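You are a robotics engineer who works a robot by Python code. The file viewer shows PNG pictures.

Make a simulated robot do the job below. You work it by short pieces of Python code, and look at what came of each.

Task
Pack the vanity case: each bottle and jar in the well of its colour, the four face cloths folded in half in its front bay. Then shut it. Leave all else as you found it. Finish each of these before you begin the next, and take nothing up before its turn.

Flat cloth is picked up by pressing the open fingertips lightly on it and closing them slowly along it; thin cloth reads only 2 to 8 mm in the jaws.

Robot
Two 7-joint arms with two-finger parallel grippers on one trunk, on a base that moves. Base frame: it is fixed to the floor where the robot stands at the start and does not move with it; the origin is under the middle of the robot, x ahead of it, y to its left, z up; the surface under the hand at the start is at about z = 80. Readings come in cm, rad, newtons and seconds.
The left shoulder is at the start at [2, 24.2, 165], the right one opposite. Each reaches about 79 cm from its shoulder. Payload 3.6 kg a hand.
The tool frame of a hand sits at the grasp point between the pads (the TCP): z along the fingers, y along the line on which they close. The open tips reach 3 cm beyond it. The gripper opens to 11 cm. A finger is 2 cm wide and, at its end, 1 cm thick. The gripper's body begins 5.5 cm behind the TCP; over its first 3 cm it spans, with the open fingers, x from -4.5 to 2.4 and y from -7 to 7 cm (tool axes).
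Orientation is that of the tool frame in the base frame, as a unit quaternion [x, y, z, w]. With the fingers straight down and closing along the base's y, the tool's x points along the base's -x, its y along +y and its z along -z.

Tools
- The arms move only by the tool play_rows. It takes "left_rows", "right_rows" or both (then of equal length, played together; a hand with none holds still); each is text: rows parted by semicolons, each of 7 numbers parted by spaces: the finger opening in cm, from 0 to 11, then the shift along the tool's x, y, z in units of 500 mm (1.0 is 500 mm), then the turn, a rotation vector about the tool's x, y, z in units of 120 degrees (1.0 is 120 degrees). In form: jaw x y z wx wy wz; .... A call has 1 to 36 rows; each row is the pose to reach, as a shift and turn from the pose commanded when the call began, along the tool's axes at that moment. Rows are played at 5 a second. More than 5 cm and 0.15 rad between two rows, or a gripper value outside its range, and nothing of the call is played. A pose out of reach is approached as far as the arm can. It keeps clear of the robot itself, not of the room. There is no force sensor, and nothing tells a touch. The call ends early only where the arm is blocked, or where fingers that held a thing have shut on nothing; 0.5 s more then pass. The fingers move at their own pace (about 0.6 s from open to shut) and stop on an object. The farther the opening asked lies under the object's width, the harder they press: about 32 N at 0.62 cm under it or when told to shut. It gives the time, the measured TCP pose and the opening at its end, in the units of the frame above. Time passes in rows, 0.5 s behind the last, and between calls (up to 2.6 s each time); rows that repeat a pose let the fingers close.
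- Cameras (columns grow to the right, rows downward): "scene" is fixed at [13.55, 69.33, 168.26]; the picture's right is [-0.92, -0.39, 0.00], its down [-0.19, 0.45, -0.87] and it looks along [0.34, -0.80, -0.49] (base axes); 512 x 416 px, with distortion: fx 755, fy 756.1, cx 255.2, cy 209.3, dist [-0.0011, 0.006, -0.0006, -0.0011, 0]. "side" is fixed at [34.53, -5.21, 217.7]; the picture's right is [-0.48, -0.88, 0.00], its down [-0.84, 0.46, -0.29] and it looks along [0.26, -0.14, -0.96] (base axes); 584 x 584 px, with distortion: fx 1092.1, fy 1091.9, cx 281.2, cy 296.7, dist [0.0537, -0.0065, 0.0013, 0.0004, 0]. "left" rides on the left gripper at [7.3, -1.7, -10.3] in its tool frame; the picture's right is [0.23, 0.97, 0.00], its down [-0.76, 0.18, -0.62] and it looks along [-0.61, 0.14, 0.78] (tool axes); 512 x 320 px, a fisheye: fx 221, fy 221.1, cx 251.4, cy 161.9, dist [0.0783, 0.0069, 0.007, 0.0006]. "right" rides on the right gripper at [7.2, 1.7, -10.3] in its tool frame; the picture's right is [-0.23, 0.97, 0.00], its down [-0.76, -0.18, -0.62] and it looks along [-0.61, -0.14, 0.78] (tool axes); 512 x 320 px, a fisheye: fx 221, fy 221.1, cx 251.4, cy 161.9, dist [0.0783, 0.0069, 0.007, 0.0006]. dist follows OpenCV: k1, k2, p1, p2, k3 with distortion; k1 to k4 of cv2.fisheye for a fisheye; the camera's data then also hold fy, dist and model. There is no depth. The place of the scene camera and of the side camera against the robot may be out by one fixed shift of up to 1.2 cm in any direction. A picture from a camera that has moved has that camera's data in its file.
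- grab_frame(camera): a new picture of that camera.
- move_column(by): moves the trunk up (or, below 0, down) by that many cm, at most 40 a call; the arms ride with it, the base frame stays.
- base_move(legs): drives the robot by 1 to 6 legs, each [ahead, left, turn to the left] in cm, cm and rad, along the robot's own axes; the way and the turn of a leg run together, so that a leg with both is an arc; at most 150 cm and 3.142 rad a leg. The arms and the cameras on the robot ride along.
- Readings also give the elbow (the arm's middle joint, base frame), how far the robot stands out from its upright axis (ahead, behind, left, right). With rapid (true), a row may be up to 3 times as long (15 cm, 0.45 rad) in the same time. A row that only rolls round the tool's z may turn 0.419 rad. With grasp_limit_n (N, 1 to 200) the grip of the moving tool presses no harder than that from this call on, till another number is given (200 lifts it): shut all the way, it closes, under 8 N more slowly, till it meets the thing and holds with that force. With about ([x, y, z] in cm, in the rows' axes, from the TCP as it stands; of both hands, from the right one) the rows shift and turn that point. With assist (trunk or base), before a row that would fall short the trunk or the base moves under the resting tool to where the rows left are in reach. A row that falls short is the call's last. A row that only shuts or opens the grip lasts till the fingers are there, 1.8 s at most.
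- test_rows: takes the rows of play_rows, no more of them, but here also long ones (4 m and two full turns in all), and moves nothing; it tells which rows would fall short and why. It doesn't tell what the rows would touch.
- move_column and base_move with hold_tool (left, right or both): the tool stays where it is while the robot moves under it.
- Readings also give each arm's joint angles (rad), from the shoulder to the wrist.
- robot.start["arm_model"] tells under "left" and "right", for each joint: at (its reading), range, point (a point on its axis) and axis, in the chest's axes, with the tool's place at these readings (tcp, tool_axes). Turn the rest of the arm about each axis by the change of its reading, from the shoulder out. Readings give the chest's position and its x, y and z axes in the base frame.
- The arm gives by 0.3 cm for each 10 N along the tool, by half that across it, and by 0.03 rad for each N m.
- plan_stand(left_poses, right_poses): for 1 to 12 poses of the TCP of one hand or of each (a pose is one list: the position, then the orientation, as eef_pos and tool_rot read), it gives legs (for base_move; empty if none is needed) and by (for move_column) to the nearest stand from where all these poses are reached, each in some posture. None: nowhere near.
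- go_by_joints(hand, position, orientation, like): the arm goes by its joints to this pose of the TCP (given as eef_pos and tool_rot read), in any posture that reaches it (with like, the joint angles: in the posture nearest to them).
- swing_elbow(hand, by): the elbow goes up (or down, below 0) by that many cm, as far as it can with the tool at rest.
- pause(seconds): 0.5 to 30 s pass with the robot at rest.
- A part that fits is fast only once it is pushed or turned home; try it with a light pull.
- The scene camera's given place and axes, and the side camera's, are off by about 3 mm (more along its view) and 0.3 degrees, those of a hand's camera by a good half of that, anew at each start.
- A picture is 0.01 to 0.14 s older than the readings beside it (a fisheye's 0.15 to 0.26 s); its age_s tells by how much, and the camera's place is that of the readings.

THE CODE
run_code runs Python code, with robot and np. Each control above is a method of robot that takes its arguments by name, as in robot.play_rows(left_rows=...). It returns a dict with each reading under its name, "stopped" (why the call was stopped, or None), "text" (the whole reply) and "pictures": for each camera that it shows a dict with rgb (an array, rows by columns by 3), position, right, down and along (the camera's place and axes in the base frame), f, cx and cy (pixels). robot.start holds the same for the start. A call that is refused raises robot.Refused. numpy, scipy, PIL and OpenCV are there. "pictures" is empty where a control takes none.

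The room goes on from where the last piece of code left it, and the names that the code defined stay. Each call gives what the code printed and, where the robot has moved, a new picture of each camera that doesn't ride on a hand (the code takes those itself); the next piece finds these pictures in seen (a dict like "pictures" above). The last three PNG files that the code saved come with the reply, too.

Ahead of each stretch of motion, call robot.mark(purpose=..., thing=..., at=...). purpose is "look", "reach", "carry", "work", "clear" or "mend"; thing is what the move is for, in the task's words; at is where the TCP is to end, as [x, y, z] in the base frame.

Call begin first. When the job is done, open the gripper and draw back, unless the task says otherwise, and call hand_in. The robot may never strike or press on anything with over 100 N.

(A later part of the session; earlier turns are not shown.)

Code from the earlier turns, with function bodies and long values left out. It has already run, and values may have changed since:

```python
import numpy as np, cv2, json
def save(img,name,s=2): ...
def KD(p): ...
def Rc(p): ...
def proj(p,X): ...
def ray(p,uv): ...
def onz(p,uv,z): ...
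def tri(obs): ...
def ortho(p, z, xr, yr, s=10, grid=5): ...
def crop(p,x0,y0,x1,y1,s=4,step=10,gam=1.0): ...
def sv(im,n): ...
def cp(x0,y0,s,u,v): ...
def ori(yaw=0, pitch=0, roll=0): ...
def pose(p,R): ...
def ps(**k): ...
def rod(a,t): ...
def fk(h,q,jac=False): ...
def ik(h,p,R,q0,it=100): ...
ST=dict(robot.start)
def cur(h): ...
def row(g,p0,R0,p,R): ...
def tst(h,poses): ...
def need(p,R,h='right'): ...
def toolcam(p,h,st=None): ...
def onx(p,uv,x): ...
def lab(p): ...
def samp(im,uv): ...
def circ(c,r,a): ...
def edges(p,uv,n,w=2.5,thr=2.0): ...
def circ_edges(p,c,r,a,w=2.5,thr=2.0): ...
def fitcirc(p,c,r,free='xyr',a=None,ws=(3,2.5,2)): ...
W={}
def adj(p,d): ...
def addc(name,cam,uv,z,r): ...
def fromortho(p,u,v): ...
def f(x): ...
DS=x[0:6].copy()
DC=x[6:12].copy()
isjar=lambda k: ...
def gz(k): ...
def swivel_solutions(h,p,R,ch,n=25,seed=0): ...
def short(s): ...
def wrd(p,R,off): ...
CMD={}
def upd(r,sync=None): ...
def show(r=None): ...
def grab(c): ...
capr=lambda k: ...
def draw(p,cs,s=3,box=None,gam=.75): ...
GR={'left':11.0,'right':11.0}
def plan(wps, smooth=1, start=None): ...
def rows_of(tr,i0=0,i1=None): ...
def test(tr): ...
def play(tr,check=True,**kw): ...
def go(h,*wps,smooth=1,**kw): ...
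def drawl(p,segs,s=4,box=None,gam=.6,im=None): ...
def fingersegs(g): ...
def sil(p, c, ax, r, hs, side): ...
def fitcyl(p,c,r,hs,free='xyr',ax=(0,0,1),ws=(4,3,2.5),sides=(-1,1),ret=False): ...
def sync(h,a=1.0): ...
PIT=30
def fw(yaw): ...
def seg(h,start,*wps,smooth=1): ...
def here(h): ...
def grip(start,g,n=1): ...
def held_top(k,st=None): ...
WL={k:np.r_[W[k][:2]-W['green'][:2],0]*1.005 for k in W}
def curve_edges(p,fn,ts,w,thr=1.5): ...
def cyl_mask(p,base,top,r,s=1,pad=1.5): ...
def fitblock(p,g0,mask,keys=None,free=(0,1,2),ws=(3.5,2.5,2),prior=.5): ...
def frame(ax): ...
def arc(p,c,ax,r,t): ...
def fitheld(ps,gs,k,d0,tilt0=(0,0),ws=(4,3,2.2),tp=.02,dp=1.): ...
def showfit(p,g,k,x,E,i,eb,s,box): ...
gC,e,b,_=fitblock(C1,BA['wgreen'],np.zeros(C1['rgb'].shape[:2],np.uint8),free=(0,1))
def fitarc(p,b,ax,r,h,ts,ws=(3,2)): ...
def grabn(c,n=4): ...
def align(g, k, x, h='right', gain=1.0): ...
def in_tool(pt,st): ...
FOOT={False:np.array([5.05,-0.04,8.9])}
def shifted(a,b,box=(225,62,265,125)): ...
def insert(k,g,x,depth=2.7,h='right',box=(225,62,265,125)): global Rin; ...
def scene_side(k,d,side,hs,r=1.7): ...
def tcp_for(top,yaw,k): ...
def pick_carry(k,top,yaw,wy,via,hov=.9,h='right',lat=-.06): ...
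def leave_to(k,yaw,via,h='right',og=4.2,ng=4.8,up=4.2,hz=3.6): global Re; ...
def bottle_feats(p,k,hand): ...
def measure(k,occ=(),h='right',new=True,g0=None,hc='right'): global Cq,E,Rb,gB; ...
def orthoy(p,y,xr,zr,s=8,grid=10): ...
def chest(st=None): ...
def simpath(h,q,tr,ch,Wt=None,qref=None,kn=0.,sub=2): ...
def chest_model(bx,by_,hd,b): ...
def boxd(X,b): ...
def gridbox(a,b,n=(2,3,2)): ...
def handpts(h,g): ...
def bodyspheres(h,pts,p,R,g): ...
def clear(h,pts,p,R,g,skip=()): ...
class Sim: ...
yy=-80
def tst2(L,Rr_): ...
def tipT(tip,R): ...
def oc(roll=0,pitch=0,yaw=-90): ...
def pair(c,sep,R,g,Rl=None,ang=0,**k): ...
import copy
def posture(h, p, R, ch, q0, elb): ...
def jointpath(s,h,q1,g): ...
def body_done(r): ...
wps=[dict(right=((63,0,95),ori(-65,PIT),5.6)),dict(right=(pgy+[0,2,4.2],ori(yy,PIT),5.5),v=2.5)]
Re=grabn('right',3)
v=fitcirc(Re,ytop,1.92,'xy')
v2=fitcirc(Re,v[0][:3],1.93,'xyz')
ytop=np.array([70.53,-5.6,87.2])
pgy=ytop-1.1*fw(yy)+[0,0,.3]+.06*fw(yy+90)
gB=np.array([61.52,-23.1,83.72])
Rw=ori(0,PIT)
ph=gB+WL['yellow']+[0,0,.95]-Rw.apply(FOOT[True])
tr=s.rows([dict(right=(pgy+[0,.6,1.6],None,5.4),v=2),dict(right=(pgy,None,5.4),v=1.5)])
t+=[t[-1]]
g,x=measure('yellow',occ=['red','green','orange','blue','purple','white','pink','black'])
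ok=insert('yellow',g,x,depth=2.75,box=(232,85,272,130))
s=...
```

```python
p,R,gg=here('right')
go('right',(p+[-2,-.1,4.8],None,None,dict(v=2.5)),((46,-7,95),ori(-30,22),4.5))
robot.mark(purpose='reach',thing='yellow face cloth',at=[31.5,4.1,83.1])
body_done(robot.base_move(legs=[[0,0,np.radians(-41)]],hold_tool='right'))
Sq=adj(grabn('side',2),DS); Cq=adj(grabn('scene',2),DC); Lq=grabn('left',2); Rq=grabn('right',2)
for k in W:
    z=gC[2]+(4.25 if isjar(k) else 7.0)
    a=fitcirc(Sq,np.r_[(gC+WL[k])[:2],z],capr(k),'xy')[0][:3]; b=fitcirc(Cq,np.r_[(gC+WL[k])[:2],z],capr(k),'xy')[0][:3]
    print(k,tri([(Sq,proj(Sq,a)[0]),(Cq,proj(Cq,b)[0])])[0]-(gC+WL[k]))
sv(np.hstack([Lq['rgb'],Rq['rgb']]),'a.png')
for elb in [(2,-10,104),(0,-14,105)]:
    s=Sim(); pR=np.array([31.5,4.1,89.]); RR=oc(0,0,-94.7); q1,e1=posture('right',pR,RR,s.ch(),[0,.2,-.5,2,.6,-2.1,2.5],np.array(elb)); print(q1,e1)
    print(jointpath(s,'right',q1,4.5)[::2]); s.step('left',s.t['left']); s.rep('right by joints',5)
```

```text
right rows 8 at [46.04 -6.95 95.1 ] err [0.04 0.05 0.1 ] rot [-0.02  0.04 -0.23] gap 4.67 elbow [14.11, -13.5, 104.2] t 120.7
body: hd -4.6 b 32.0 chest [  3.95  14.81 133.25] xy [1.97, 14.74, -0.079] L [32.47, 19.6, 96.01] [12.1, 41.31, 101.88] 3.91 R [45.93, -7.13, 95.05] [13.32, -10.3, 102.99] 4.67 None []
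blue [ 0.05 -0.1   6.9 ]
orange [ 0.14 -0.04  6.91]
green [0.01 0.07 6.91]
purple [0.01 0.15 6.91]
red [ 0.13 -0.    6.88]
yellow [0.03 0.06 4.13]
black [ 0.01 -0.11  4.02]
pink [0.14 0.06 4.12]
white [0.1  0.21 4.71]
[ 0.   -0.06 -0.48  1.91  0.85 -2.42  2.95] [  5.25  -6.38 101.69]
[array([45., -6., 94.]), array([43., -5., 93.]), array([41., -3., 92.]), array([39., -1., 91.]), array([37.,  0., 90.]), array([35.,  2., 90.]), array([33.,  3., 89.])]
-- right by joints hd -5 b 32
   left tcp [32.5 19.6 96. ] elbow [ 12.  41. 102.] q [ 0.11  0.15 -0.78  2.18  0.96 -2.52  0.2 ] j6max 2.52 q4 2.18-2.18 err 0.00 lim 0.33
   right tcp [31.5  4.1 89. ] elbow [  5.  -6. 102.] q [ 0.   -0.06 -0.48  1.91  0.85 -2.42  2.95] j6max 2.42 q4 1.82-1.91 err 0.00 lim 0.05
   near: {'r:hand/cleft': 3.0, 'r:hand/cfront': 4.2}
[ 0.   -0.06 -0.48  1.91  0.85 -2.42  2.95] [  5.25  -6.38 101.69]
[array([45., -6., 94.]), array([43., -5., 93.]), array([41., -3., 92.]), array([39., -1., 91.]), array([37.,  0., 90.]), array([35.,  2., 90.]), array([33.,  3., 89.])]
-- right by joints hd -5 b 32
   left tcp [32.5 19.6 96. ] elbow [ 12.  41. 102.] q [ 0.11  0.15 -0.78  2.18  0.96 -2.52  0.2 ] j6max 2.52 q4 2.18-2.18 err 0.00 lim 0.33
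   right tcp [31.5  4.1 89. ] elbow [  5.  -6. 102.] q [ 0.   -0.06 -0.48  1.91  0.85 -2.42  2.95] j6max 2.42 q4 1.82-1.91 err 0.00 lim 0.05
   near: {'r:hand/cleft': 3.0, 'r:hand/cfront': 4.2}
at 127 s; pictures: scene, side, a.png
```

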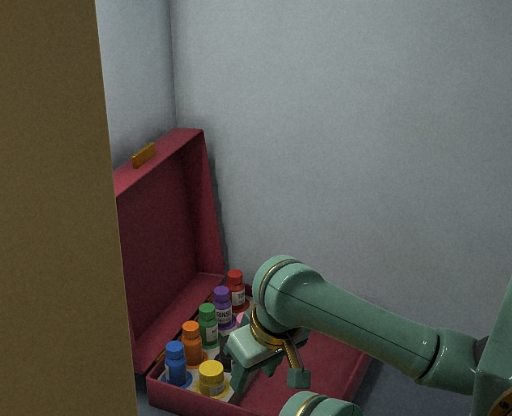

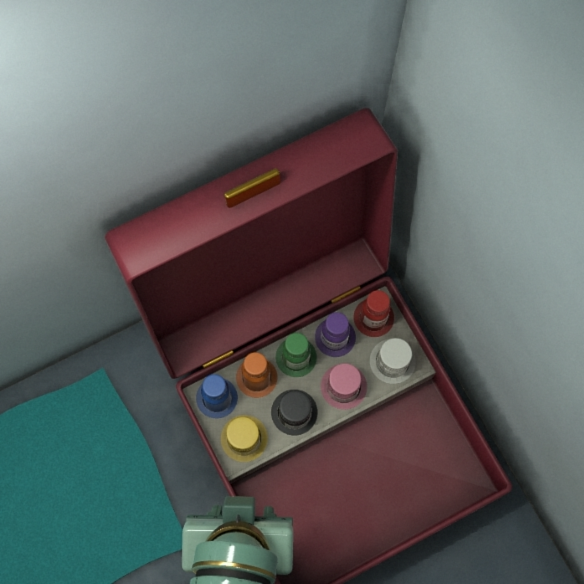

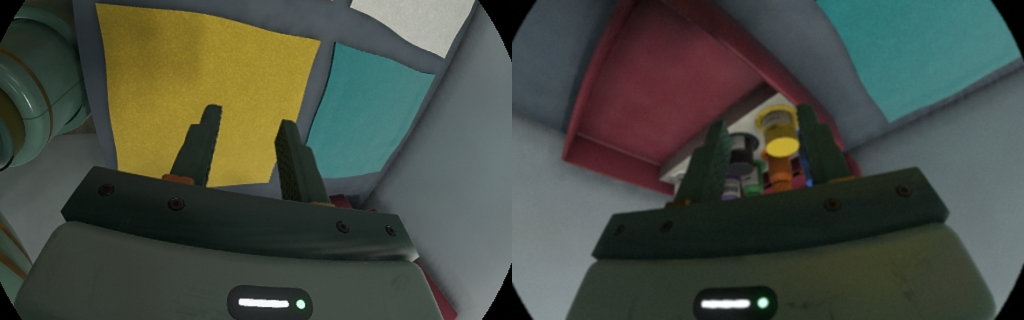

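```python
sv(ortho(Lq,80.4,(14,78),(-5,45),14,5),'a.png')
YA=-4.7; cY=np.array([32.2,12.6,0])
for elb in [(4,-4,102)]:
    s=Sim(); pR=np.array([31.5,4.1,88.]); RR=oc(0,0,-90+YA); q1,e1=posture('right',pR,RR,s.ch(),[0,.2,-.5,2,.6,-2.1,2.5],np.array(elb)); print(q1,e1)
    jointpath(s,'right',q1,4.5); s.step('left',s.t['left']); s.rep('right by joints',3)
    s.rows([pair(cY+[0,0,80.2],17,RR,4.5,ang=YA)]); s.rep('pinch')
    s0=copy.deepcopy(s)
    for (bl,hd,bd) in [(22,-35,35),(32,-35,34)]:
        s=copy.deepcopy(s0)
        if bl<32:
            s.rows([pair(cY+[1,0,88],17,oc(10,0,-90+YA),.3,ang=YA)]); s.body(b=bl); s.rep('lift')
        else:
            s.rows([pair(cY+[0.5,0,88],17,oc(10,0,-90+YA),.3,ang=YA),pair(cY+[6,-1,99.5],17,oc(25),.3)]); s.rep('lift')
        s.body(hd=hd,hold=('left','right')); s.rep('pivot hold')
        s.rows([pair((46,-23.2,100),17,oc(20),.3)]); s.rep('over')
        s.body(b=bd,hold=('left','right')); s.rep('sink')
        s.rows([pair((50,-23.2,93),17,oc(20),.3),pair((41,-23.2,82),17,oc(20),2.5)]); s.rep('lay')
```

```text
[-0.05 -0.14 -0.4   1.88  0.69 -2.34  2.79] [  4.14  -3.95 102.  ]
-- right by joints hd -5 b 32
   left tcp [32.5 19.6 96. ] elbow [ 12.  41. 102.] q [ 0.11  0.15 -0.78  2.18  0.96 -2.52  0.2 ] j6max 2.52 q4 2.18-2.18 err 0.00 lim 0.33
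   right tcp [31.5  4.1 88. ] elbow [  4.  -4. 102.] q [-0.05 -0.14 -0.4   1.88  0.69 -2.34  2.79] j6max 2.34 q4 1.82-1.88 err 0.00 lim 0.21
   near: {'r:hand/cleft': 2.6}
-- pinch hd -5 b 32
   left tcp [32.9 21.1 83.2] elbow [ 15.  44. 103.] q [ 0.19  0.24 -0.82  1.73  0.95 -2.03 -0.06] j6max 2.45 q4 1.73-2.14 err 0.00 lim 0.38
   right tcp [31.5  4.1 83.2] elbow [  5.  -7. 102.] q [-0.01 -0.04 -0.47  1.73  0.64 -2.09  2.75] j6max 2.30 q4 1.73-1.86 err 0.00 lim 0.22
   near: {'l:hand/table': 0.2, 'r:hand/table': 0.2}
-- lift hd -5 b 22
   left tcp [ 33.4  21.1 101. ] elbow [ 13.  44. 113.] q [ 0.15  0.25 -0.79  2.    0.96 -2.25  0.08] j6max 2.27 q4 1.81-2.04 err 0.00 lim 0.48
   right tcp [ 32.    4.2 101. ] elbow [  3.  -6. 112.] q [-0.08 -0.07 -0.49  2.    0.61 -2.24  2.79] j6max 2.24 q4 1.81-2.03 err 0.00 lim 0.21
   near: {'l:hand/table': 2.0, 'r:hand/table': 2.0}
-- pivot hold hd -35 b 22
   left tcp [ 33.4  21.1 101. ] elbow [ 22.  49. 116.] q [-0.28  0.56 -0.47  2.34  0.91 -2.14  0.39] j6max 2.26 q4 2.03-2.34 err 0.00 lim 0.17
   right tcp [ 32.    4.2 101. ] elbow [  1.  -2. 114.] q [ 0.16 -0.25 -0.83  1.59  0.61 -2.11  2.59] j6max 2.23 q4 1.59-1.96 err 0.00 lim 0.16
   near: {'l:upper/lwall': 1.2, 'l:elbow/lwall': 1.7}
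-- over hd -35 b 22
   left tcp [ 45.  -14.7 102.8] elbow [ 31.  13. 123.] q [ 0.79 -0.22 -0.81  0.89  0.65 -1.84  0.38] j6max 2.36 q4 0.89-2.31 err 0.00 lim 0.19
   right tcp [ 45.  -31.7 102.8] elbow [ 12. -21. 126.] q [ 0.92  0.03 -0.49  0.64  0.92 -1.37  1.58] j6max 2.10 q4 0.64-1.60 err 0.00 lim 0.18
   near: {}
-- sink hd -35 b 35
   left tcp [ 45.  -14.7 102.8] elbow [ 30.  11. 110.] q [ 0.79 -0.32 -0.53  1.29  0.78 -2.51  0.55] j6max 2.51 q4 0.93-1.29 err 0.00 lim 0.08
   right tcp [ 45.  -31.7 102.8] elbow [ 12. -23. 112.] q [ 0.95  0.08 -0.38  1.16  1.12 -1.99  1.98] j6max 1.99 q4 0.71-1.16 err 0.00 lim 0.44
   near: {}
-- lay hd -35 b 35
   left tcp [ 40.  -14.7  84.8] elbow [ 30.  14. 107.] q [ 0.69 -0.23 -0.9   0.95  0.56 -1.81  0.48] j6max 2.41 q4 0.95-1.25 err 0.00 lim 0.12
   right tcp [ 40.  -31.7  84.8] elbow [  6. -22. 106.] q [ 0.7   0.16 -0.48  1.01  0.92 -1.43  1.65] j6max 1.90 q4 0.78-1.08 err 0.00 lim 0.42
   near: {'l:hand/cfront': 0.7, 'r:hand/cfront': 0.7, 'l:hand/table': 1.2, 'r:hand/table': 1.2}
-- lift hd -5 b 32
   left tcp [ 36.9  20.1 102.2] elbow [ 14.  38. 102.] q [ 0.18  0.05 -0.71  2.25  0.92 -2.67  0.24] j6max 2.67 q4 1.81-2.25 err 0.00 lim 0.19
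   right tcp [ 36.9   3.1 102.2] elbow [  7.  -4. 102.] q [ 0.04 -0.14 -0.48  2.26  0.62 -2.42  2.72] j6max 2.42 q4 1.81-2.26 err 0.00 lim 0.21
   near: {'l:hand/table': 1.8, 'r:hand/table': 1.8}
-- pivot hold hd -35 b 32
   left tcp [ 36.9  20.1 102.2] elbow [ 17.  40. 103.] q [-0.25  0.19 -0.32  2.51  0.87 -2.74  0.42] j6max 2.76 q4 2.28-2.51 err 3.63 lim 0.00
   right tcp [ 36.9   3.1 102.2] elbow [  5.  -3. 105.] q [ 0.28 -0.29 -0.83  1.84  0.67 -2.22  2.57] j6max 2.41 q4 1.84-2.22 err 0.00 lim 0.12
   near: {}
-- over hd -35 b 32
   left tcp [ 45.  -14.7 102.8] elbow [ 31.  12. 112.] q [ 0.78 -0.27 -0.61  1.22  0.76 -2.35  0.51] j6max 2.86 q4 1.22-2.51 err 2.04 lim 0.00
   right tcp [ 45.  -31.7 102.8] elbow [ 12. -22. 114.] q [ 0.91  0.04 -0.33  1.07  1.   -1.88  1.86] j6max 2.23 q4 1.07-1.83 err 0.00 lim 0.13
   near: {}
-- sink hd -35 b 34
   left tcp [ 45.  -14.7 102.8] elbow [ 31.  11. 111.] q [ 0.79 -0.3  -0.56  1.27  0.78 -2.46  0.54] j6max 2.46 q4 1.22-1.27 err 0.00 lim 0.10
   right tcp [ 45.  -31.7 102.8] elbow [ 12. -22. 113.] q [ 0.92  0.04 -0.31  1.13  1.04 -1.98  1.92] j6max 1.98 q4 1.08-1.13 err 0.00 lim 0.44
   near: {}
-- lay hd -35 b 34
   left tcp [ 40.  -14.7  84.8] elbow [ 29.  13. 108.] q [ 0.69 -0.24 -0.91  0.89  0.55 -1.75  0.47] j6max 2.36 q4 0.89-1.22 err 0.00 lim 0.14
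   right tcp [ 40.  -31.7  84.8] elbow [  7. -21. 107.] q [ 0.69  0.12 -0.42  0.95  0.86 -1.4   1.59] j6max 1.88 q4 0.71-1.05 err 0.00 lim 0.39
   near: {'l:hand/cfront': 0.7, 'r:hand/cfront': 0.7, 'l:hand/table': 1.2, 'r:hand/table': 1.2}
at 127 s; pictures: a.png
```

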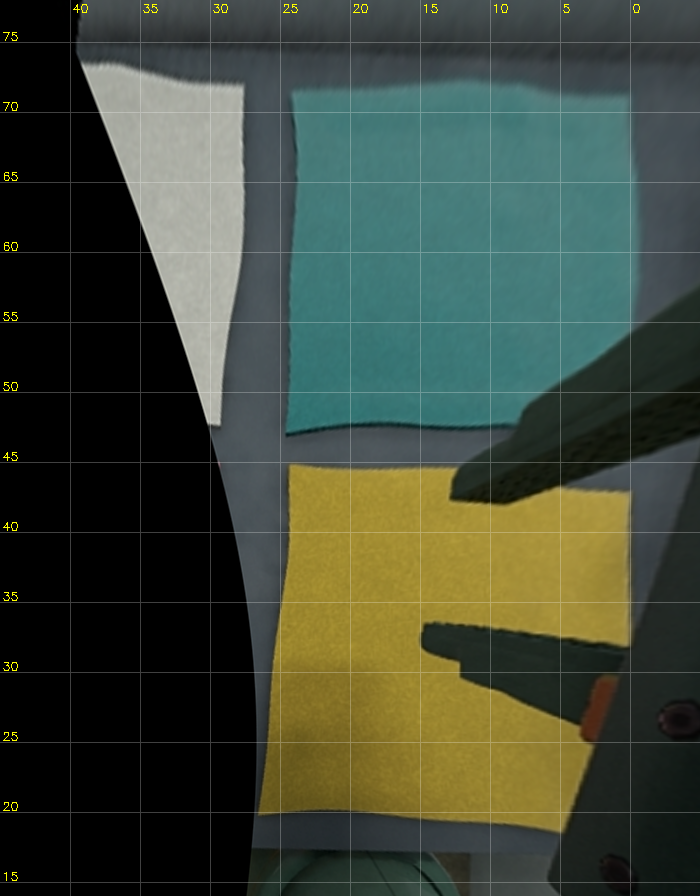

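```python
robot.mark(purpose='reach',thing='yellow face cloth',at=[31.5,4.1,83.1])
RY=oc(0,0,-90+YA)
s=Sim(); pR=np.array([31.5,3.6,90.]); q1,e1=posture('right',pR,RY,s.ch(),[0,-.1,-.4,1.9,.7,-2.3,2.7],np.array([4,-4,102])); print(q1,e1)
r=robot.go_by_joints(hand='right',position=pR.tolist(),orientation=RY.as_quat().tolist(),like=q1.tolist()); body_done(r); print(ST['right_joint angles'])
s=Sim(); tr=s.rows([dict(left=((32.7,22,89.5),RY,4.5),right=((31.5,3.9,87.5),RY,4.5)),pair(cY+[-.1,0,82.2],17,RY,4.5,ang=YA,v=2.5)]); s.rep('hover')
for h in tr: tr[h]+=[tr[h][-1]]
play(tr)
Lh=grabn('left',2); Rh=grabn('right',2)
sv(np.hstack([Lh['rgb'],Rh['rgb']]),'a.png')
sv(np.hstack([ortho(Lh,80.4,(14,50),(-5,30),18,5),ortho(Rh,80.4,(14,50),(-12,23),18,5)]),'b.png')
```

```text
[-0.04 -0.14 -0.4   1.94  0.78 -2.47  2.86] [  4.41  -3.87 102.02]
Traceback (most recent call last):
  File "code63", line 5, in <module>
    r=robot.go_by_joints(hand='right',position=pR.tolist(),orientation=RY.as_quat().tolist(),like=q1.tolist()); body_done(r); print(ST['right_joint angles'])
Refused: it found no way there; nothing moved
at 127 s; pictures: scene, side
```

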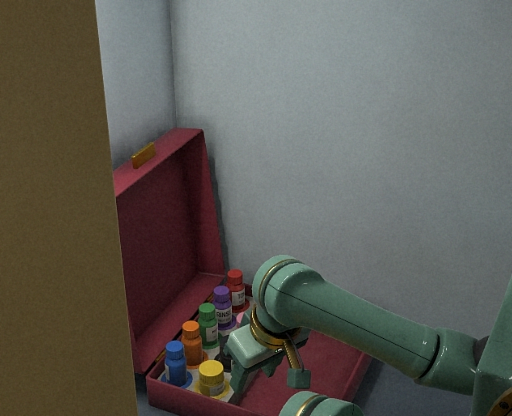

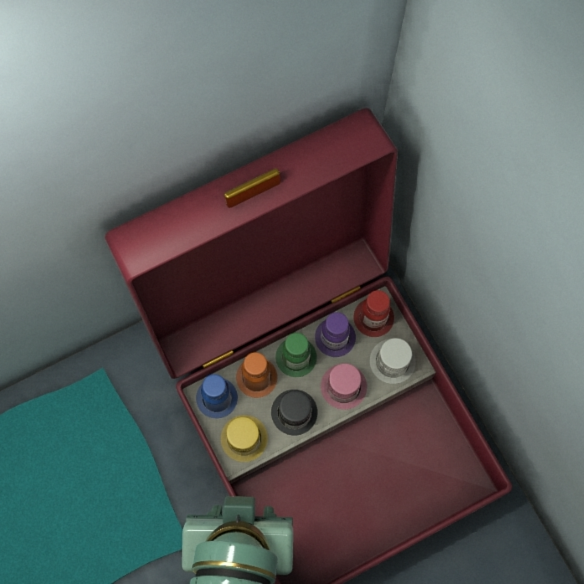

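```python
s=Sim(); tr=s.rows([dict(left=((32.7,23,90),RY,4.5),right=((36,1.5,90),ori(-75,6),4.5)),pair(cY+[-.1,0,82.2],17,RY,4.5,ang=YA,v=2.5)]); s.rep('hover')
print(test(tr))
for sep in (17,18,19,20):
    print(sep,tst('right',[((36,0,92),ori(-75,6)),((32.5,19.6-sep,96),oc(15,0,-94.6))]))
for y in (0,2,4):
    print(y,tst('right',[((36,0,90),ori(-75,6)),((31.5,y,84),RY)]))
```

```text
-- hover hd -5 b 32
   left tcp [32.8 21.1 85.2] elbow [ 13.  43. 102.] q [ 0.15  0.2  -0.75  1.8   0.97 -2.16 -0.04] j6max 2.51 q4 1.80-2.17 err 0.00 lim 0.34
   right tcp [31.4  4.1 85.2] elbow [  2.   3. 104.] q [-0.14 -0.4  -0.17  1.8   0.26 -2.04  2.32] j6max 2.27 q4 1.80-1.82 err 0.08 lim 0.00
   near: {'l:hand/table': 2.2, 'r:hand/table': 2.2}
every row is in reach
17 every row is in reach
18 every row is in reach
19 every row is in reach
20 every row is in reach
0 every row is in reach
2 every row is in reach
4 every row is in reach
at 127 s; pictures: scene, side
```

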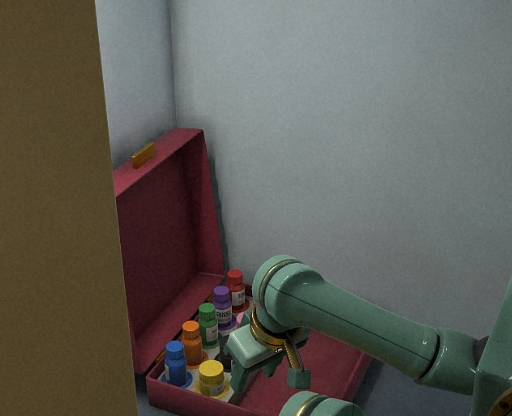

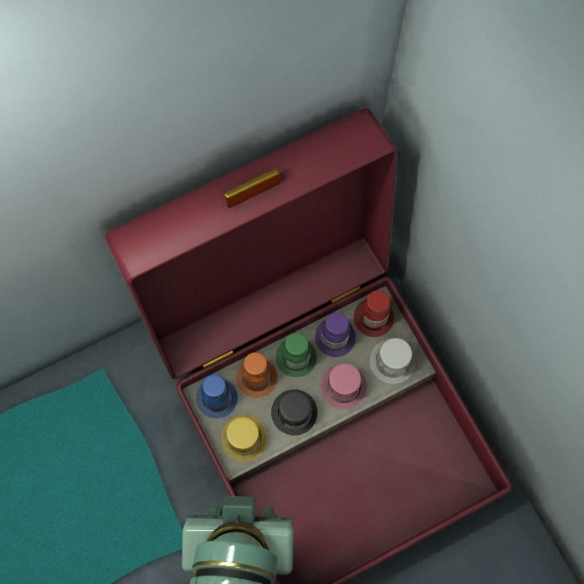

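```python
body_done(robot.swing_elbow(hand='right',by=1.5))
s=Sim(); tr=s.rows([dict(left=((32.7,23,90),RY,4.5),right=((36,1.5,90),ori(-75,6),4.5)),pair(cY+[-.1,0,82.2],17,RY,4.5,ang=YA,v=2.5)]); s.rep('hover')
for h in tr: tr[h]+=[tr[h][-1]]
play(tr); print(ST['right_joint angles'],ST['left_joint angles'])
Lh=grabn('left',2); Rh=grabn('right',2)
sv(np.hstack([Lh['rgb'],Rh['rgb']]),'a.png')
sv(np.hstack([ortho(Lh,80.4,(14,50),(-5,30),18,5),ortho(Rh,80.4,(14,50),(-12,23),18,5)]),'b.png')
```

```text
body: hd -4.6 b 32.0 chest [  3.98  14.79 133.2 ] xy [1.97, 14.75, -0.079] L [32.48, 19.6, 96.0] [12.09, 41.2, 101.89] 3.91 R [45.95, -7.16, 95.04] [15.1, -16.19, 104.3] 4.67 None []
-- hover hd -5 b 32
   left tcp [32.8 21.1 85.2] elbow [ 13.  43. 102.] q [ 0.15  0.2  -0.75  1.8   0.97 -2.16 -0.04] j6max 2.51 q4 1.80-2.17 err 0.00 lim 0.34
   right tcp [31.4  4.1 85.2] elbow [  3.  -2. 102.] q [-0.09 -0.2  -0.34  1.8   0.51 -2.15  2.6 ] j6max 2.41 q4 1.80-1.82 err 0.00 lim 0.20
   near: {'l:hand/table': 2.2, 'r:hand/table': 2.2}
left rows 12 at [32.82 21.13 85.19] err [ 0.02  0.06 -0.01] rot [ 0.32 -0.18  0.08] gap 4.48 elbow [13.49, 42.6, 102.3] t 131.1
right rows 12 at [31.38  4.17 85.26] err [-0.02  0.04  0.06] rot [-0.   -0.   -0.08] gap 4.67 elbow [4.71, -6.8, 101.59] t 131.1
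[-0.017, -0.044, -0.478, 1.794, 0.695, -2.185, 2.801] [0.155, 0.202, -0.756, 1.792, 0.958, -2.143, -0.044]
at 131 s; pictures: scene, side, a.png, b.png
```

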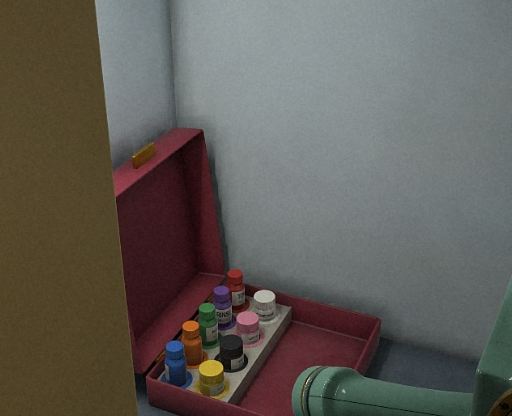

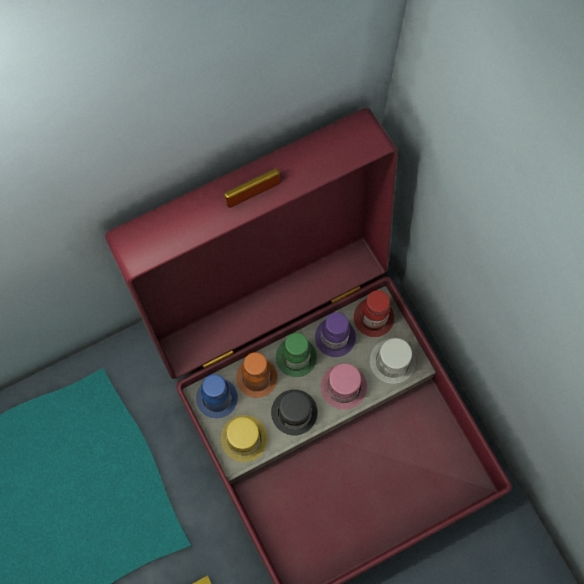

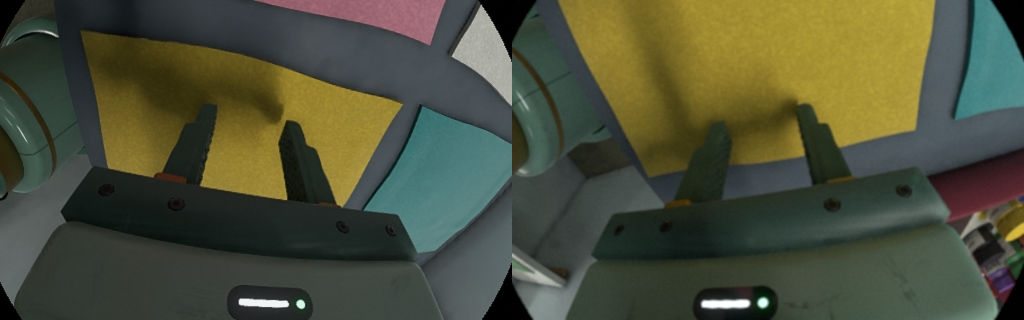

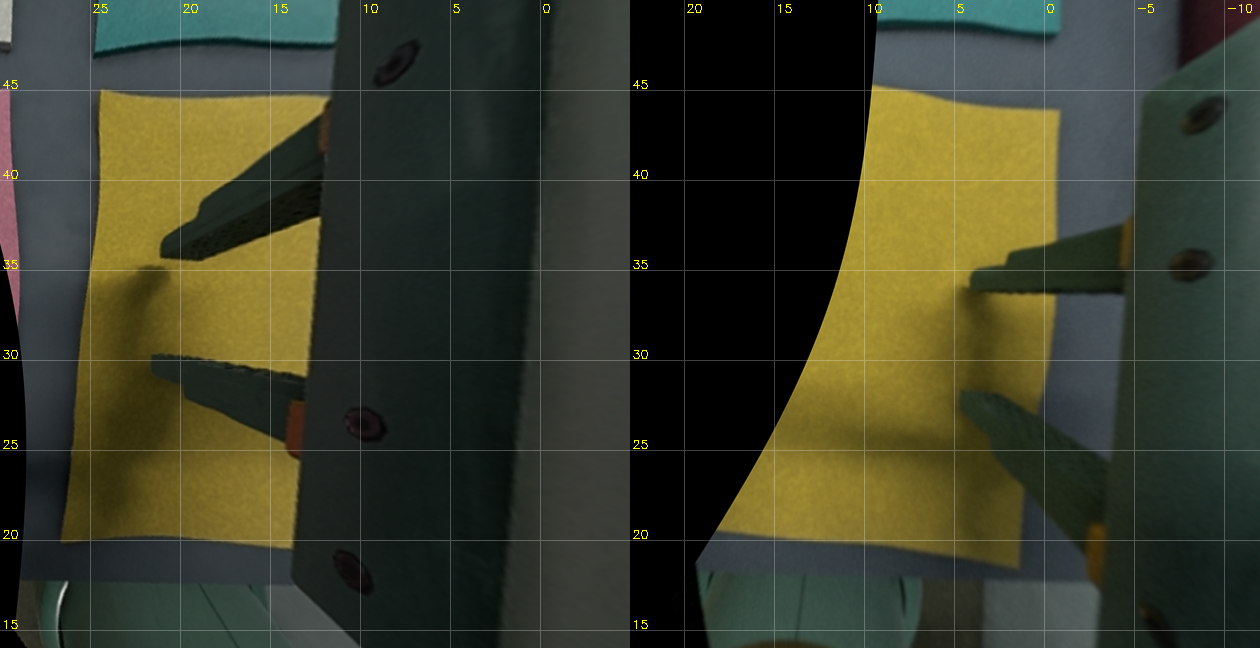

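```python
def both(L,Rr_,**k):
    d={}
    if L is not None: d['left']=L
    if Rr_ is not None: d['right']=Rr_
    d.update(k); return d
tl=np.array([32.4,21.1,80.1]); trr=np.array([31.58,4.2,80.25])
tr=plan([both((tipT(tl+[0,0,.8],RY),RY,4.5),(tipT(trr+[0,0,.8],RY),RY,4.5),v=1.2),both((tipT(tl,RY),RY,4.5),(tipT(trr,RY),RY,4.5),v=.4)])
play(tr)
Lh=grabn('left',2); Rh=grabn('right',2)
sv(np.hstack([crop(Lh,140,60,370,200,3),crop(Rh,140,60,370,200,3)]),'a.png')
```

```text
left rows 5 at [32.36 21.14 83.16] err [-0.04  0.04  0.06] rot [ 0.23 -0.25  0.08] gap 4.52 elbow [13.4, 43.0, 102.4] t 132.7
right rows 5 at [31.55  4.25 83.41] err [-0.03  0.05  0.16] rot [0.   0.   0.24] gap 4.41 elbow [4.88, -7.0, 101.7] t 132.7
at 133 s; pictures: scene, side, a.png
```

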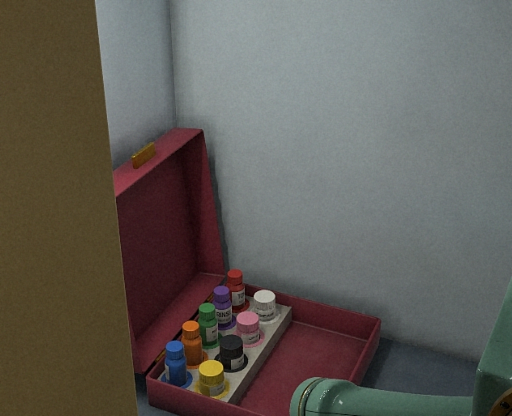

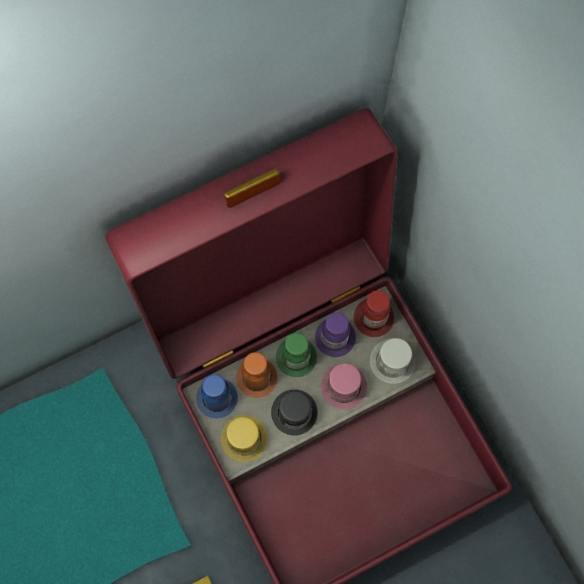

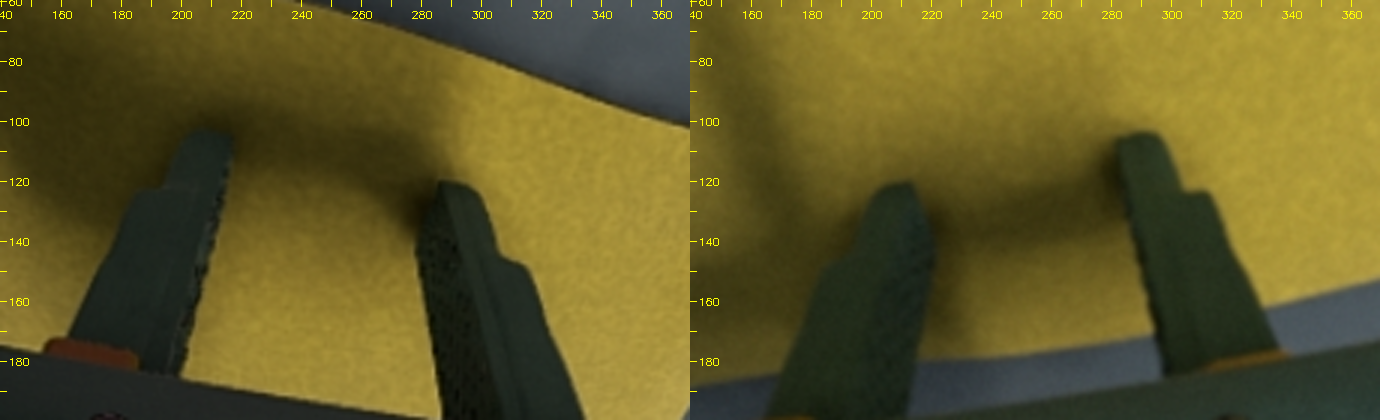

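```python
def close_rows(dz=0.15,g0=4.5,step=.5):
    gs=list(np.arange(g0,1.2,-step))+[0.7,0,0]
    tr={}
    for h in('left','right'):
        p,R,g=here(h); tr[h]=[(p-[0,0,dz],R,float(gg)) for gg in gs]
    return tr
robot.mark(purpose='work',thing='yellow face cloth: pinch its middle line',at=[31.6,4.2,83.1])
play(close_rows(),check=False)
Lh=grabn('left',2); Rh=grabn('right',2)
sv(np.vstack([cv2.resize(Lh['rgb'][:220],None,fx=2.4,fy=2.4,interpolation=cv2.INTER_CUBIC),cv2.resize(Rh['rgb'][:220],None,fx=2.4,fy=2.4,interpolation=cv2.INTER_CUBIC)]),'a.png')
```

```text
time_s: 135.1
left_eef_pos: [32.34, 21.11, 83.15]
left_tool_rot: [0.735, 0.678, 0.002, -0.002]
left_finger_gap: 2.32
left_joint angles: [0.154, 0.215, -0.787, 1.733, 0.904, -2.035, -0.087]
left_elbow: [13.51, 43.0, 102.41]
right_eef_pos: [31.52, 4.28, 83.39]
right_tool_rot: [0.734, 0.679, 0.003, 0.001]
right_finger_gap: 2.55
right_joint angles: [-0.014, -0.035, -0.485, 1.726, 0.639, -2.073, 2.747]
right_elbow: [4.82, -7.01, 101.7]
left joints allow a turn about the tool's z of: [3.316, -1.222]
right joints allow a turn about the tool's z of: [0.0, -6.283]
trunk travel left (down, up): [-44.3, 32.0]
robot x, y, heading: [1.97, 14.75, -0.079]
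stands out: [36.0, 30.0, 36.0, 30.0]
chest position: [3.92, 14.82, 133.26]
chest axes: [[0.9956, -0.0796, -0.0499], [0.0797, 0.9968, 0.0], [0.0498, -0.0039, 0.9988]]
stopped in row 5 (right hand): the held thing left the tool; the commanded pose is now the measured one
Traceback (most recent call last):
  File "code67", line 9, in <module>
    play(close_rows(),check=False)
    ~~~~^^^^^^^^^^^^^^^^^^^^^^^^^^
  File "code20", line 44, in play
    raise RuntimeError('stopped')
RuntimeError: stopped
at 135 s; pictures: scene, side
```

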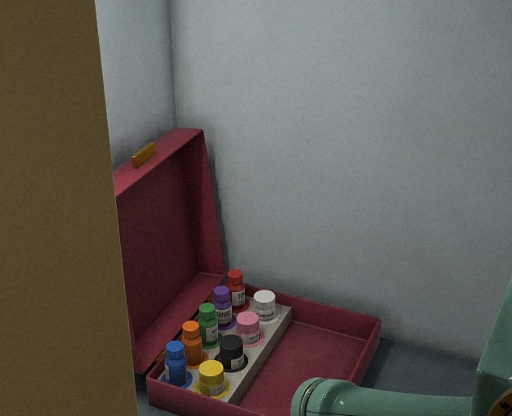

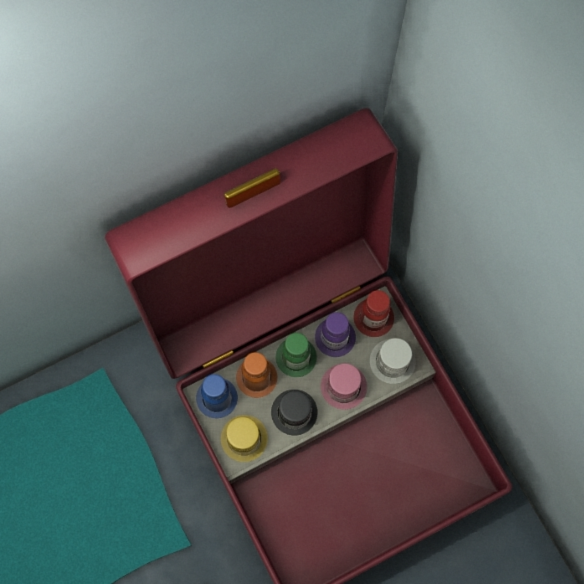

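```python
def hands(name='a.png',n=2,rows=220):
    global Lh,Rh
    Lh=grabn('left',n); Rh=grabn('right',n)
    f=lambda p:cv2.resize((255*(p['rgb'][:rows]/255.)**.8).astype(np.uint8),None,fx=2.4,fy=2.4,interpolation=cv2.INTER_CUBIC)
    sv(np.vstack([f(Lh),f(Rh)]),name)
hands(); print(ST['left_eef_pos'],ST['right_eef_pos'],ST['left_finger_gap'],ST['right_finger_gap'])
```

```text
[32.34, 21.11, 83.15] [31.52, 4.28, 83.39] 2.32 2.55
at 135 s; pictures: a.png
```

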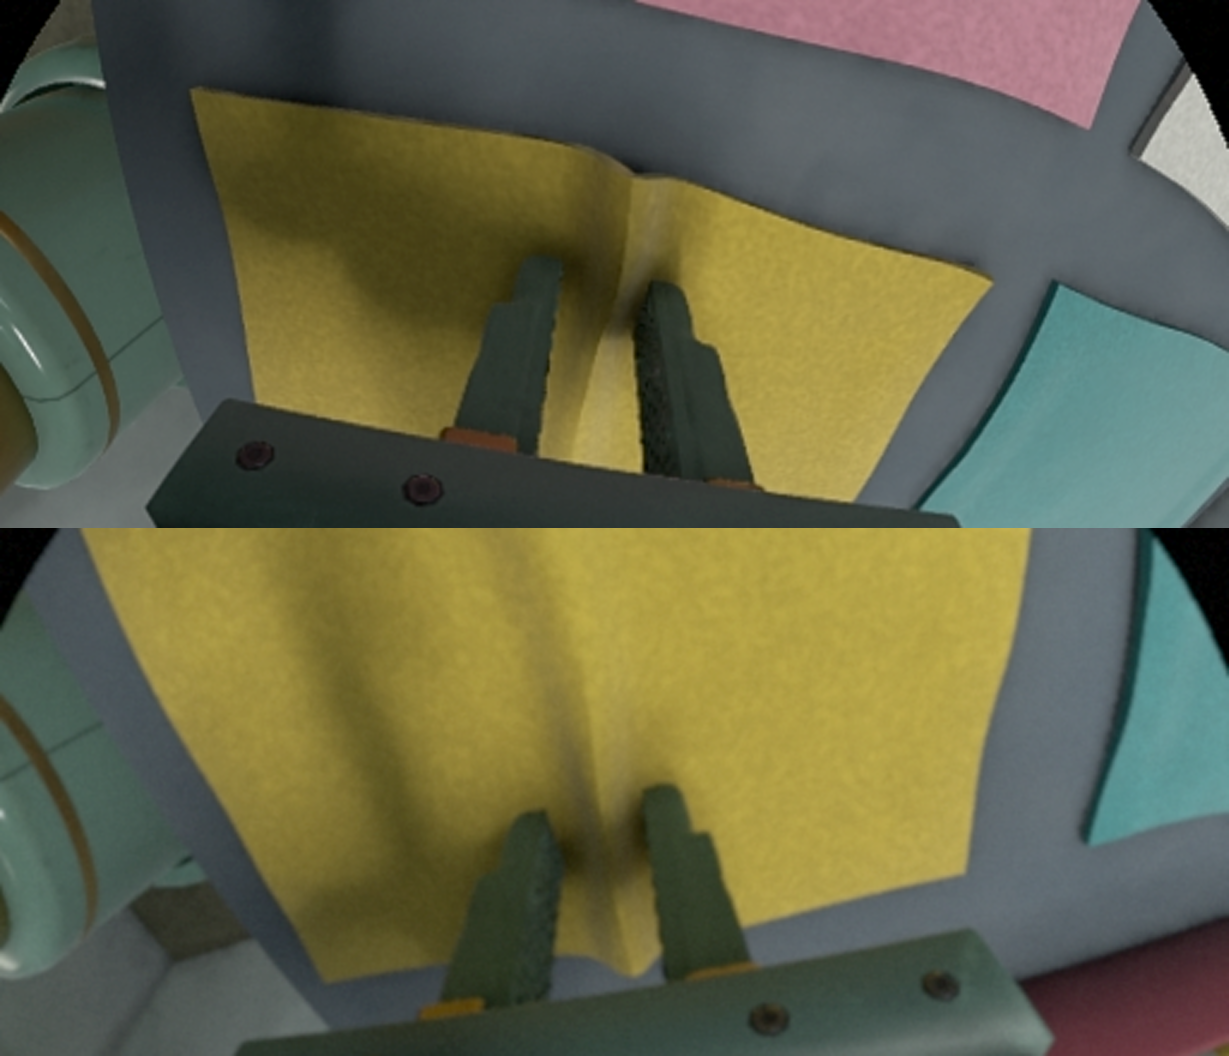

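```python
GR['left']=2.3; GR['right']=2.5
def close_seq(gs,dz):
    tr={}
    for h in('left','right'):
        p,R,g=here(h); tr[h]=[(p-[0,0,dz+.004*i],R,float(gg)) for i,gg in enumerate(gs)]
    return tr
play(close_seq([1.9,1.3,.6,0,0],.25),check=False)
hands()
```

```text
left rows 5 at [32.35 21.08 83.06] err [ 0.01 -0.03  0.18] rot [-0.08 -0.08 -0.08] gap 0.46 elbow [13.51, 43.0, 102.41] t 136.7
right rows 5 at [31.55  4.33 83.28] err [0.03 0.05 0.16] rot [-0.09 -0.24 -0.16] gap 0.42 elbow [4.81, -7.11, 101.7] t 136.7
at 137 s; pictures: scene, side, a.png
```

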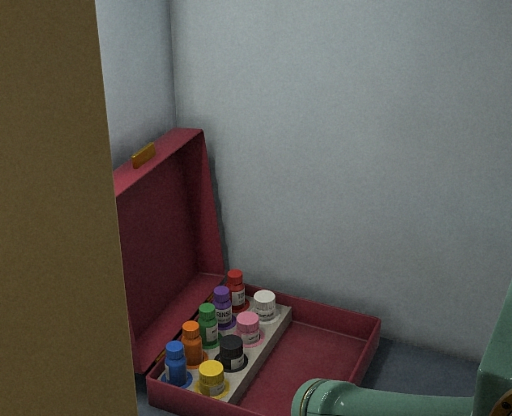

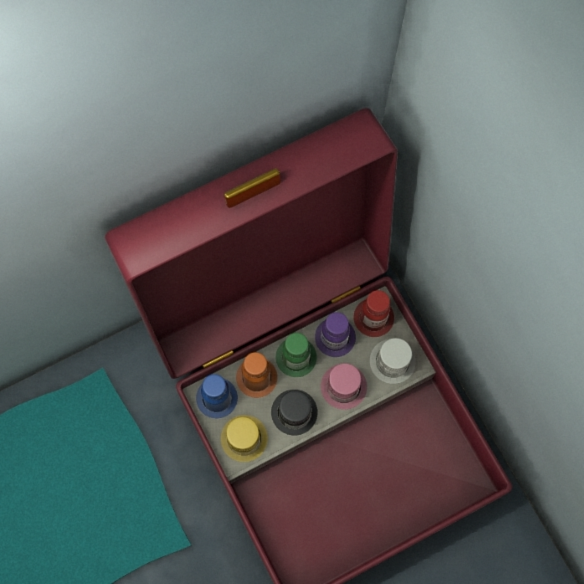

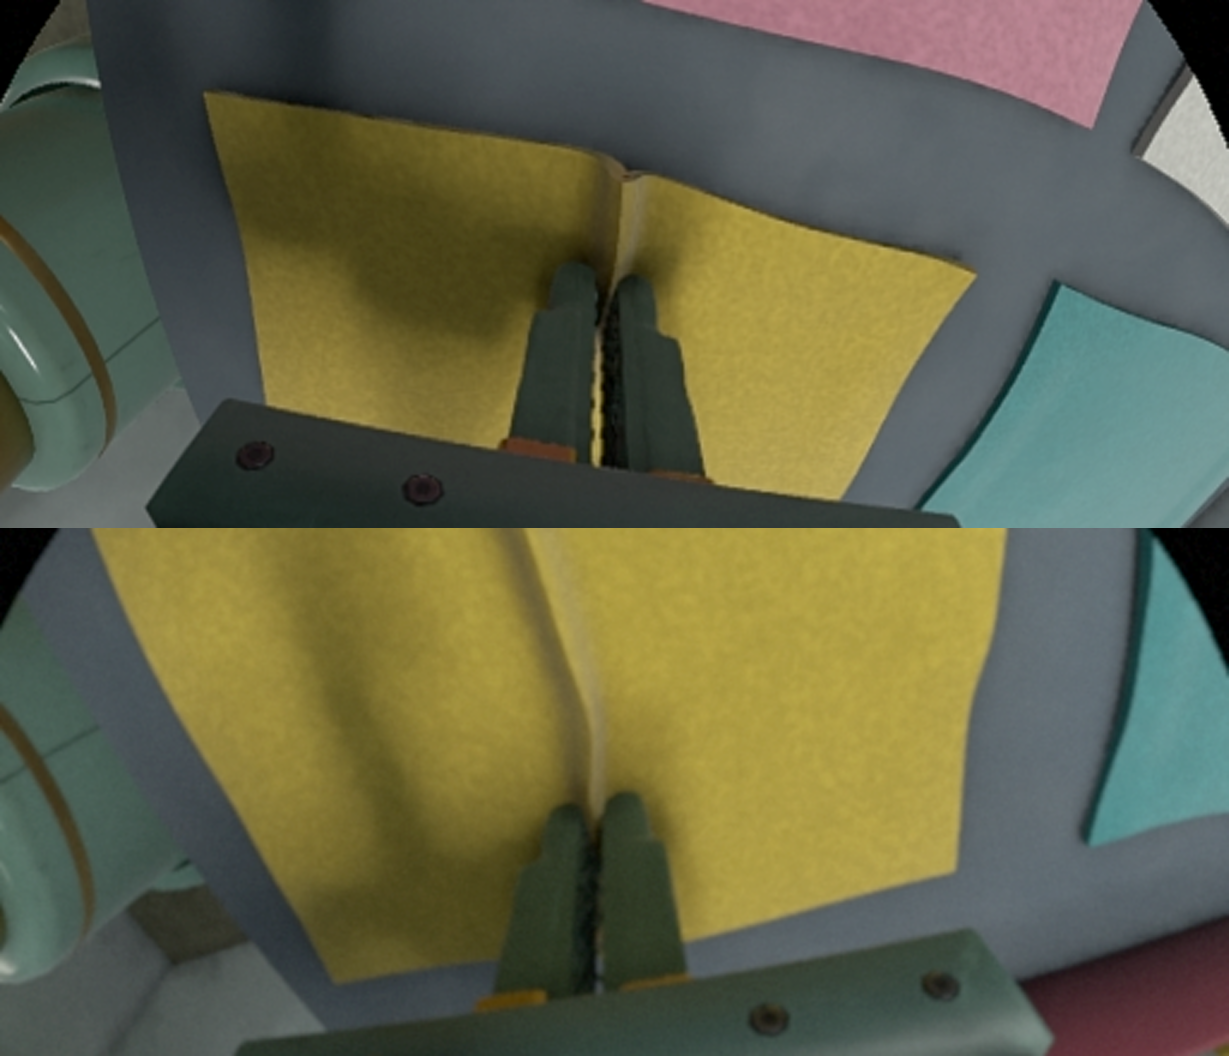

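```python
def tips():
    return [CMD[h][0]+3*CMD[h][1].apply([0,0,1]) for h in('left','right')]
tl,trr=tips(); SEP=np.linalg.norm((tl-trr)[:2]); c0=(tl+trr)/2; print(SEP,c0)
def pr(c,roll,ang,g=0,pitch=0,sep=None,**k): return pair(c,sep or SEP,oc(roll,pitch,-90+ang),g,ang=ang,**k)
s=Sim(); tr=s.rows([pr(c0+[0,0,4],2,-2.7,v=1.6),pr(c0+[1.5,-1,12.5],14,0,v=2.2),pr((38,6,99.8),23,8,v=2.6)],smooth=2); s.rep('lift')
s.body(hd=-34); s.rep('ride')
s.rows([pr((47,-23.2,100),20,-1.2)]); s.rep('over')
s.rows([pr((50,-23.2,93),20,-1.2),pr((41,-23.2,82),20,-1.2,g=2.5)]); s.rep('lay')
print(test(tr))
robot.mark(purpose='carry',thing='yellow face cloth, folded, to the front bay',at=[40,-31.6,84.8])
play(tr); hands()
```

```text
16.85829197261594 [31.94 12.71 80.  ]
-- lift hd -5 b 32
   left tcp [ 35.7  14.2 102.6] elbow [ 12.  30. 103.] q [ 0.16 -0.2  -0.77  2.09  0.74 -2.75  0.36] j6max 2.75 q4 1.75-2.15 err 0.00 lim 0.11
   right tcp [ 38.   -2.5 102.6] elbow [  8.  -6. 102.] q [ 0.09 -0.09 -0.25  2.29  0.92 -2.53  2.55] j6max 2.53 q4 1.74-2.29 err 0.00 lim 0.23
   near: {'l:hand/table': 0.3, 'r:hand/table': 0.5}
-- ride hd -34 b 32
   left tcp [ 30.9  -2.3 102.6] elbow [ 19.  23. 103.] q [ 0.16 -0.2  -0.77  2.09  0.74 -2.75  0.36] j6max 2.75 q4 2.09-2.09 err 0.00 lim 0.11
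   right tcp [ 24.8 -18.  102.6] elbow [ -3.  -6. 102.] q [ 0.09 -0.09 -0.25  2.29  0.92 -2.53  2.55] j6max 2.53 q4 2.29-2.29 err 0.00 lim 0.23
   near: {}
-- over hd -34 b 32
   left tcp [ 46.2 -14.8 102.8] elbow [ 31.  12. 113.] q [ 0.81 -0.28 -0.59  1.16  0.72 -2.28  0.43] j6max 2.73 q4 1.16-2.04 err 0.00 lim 0.12
   right tcp [ 45.8 -31.6 102.8] elbow [ 13. -21. 115.] q [ 0.91  0.02 -0.29  1.05  0.95 -1.88  1.87] j6max 2.52 q4 1.05-2.22 err 0.00 lim 0.29
   near: {}
-- lay hd -34 b 32
   left tcp [ 40.2 -14.8  84.8] elbow [ 28.  13. 111.] q [ 0.72 -0.3  -0.92  0.72  0.48 -1.58  0.38] j6max 2.19 q4 0.72-1.11 err 0.00 lim 0.10
   right tcp [ 39.8 -31.6  84.8] elbow [  7. -20. 109.] q [ 0.68  0.11 -0.39  0.87  0.81 -1.31  1.55] j6max 1.78 q4 0.64-0.97 err 0.00 lim 0.39
   near: {'r:hand/cfront': 0.5, 'l:hand/cfront': 0.8, 'l:hand/table': 1.2, 'r:hand/table': 1.2}
every row is in reach
left rows 13 at [ 35.72  14.24 102.5 ] err [ 0.05  0.06 -0.06] rot [-0.15  0.02 -0.34] gap 0.42 elbow [36.69, 41.01, 120.9] t 140.9
right rows 13 at [ 38.12  -2.46 102.51] err [ 0.11  0.05 -0.05] rot [-0.19 -0.16 -0.1 ] gap 0.42 elbow [8.11, -6.9, 101.88] t 140.9
at 142 s; pictures: scene, side, a.png
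```

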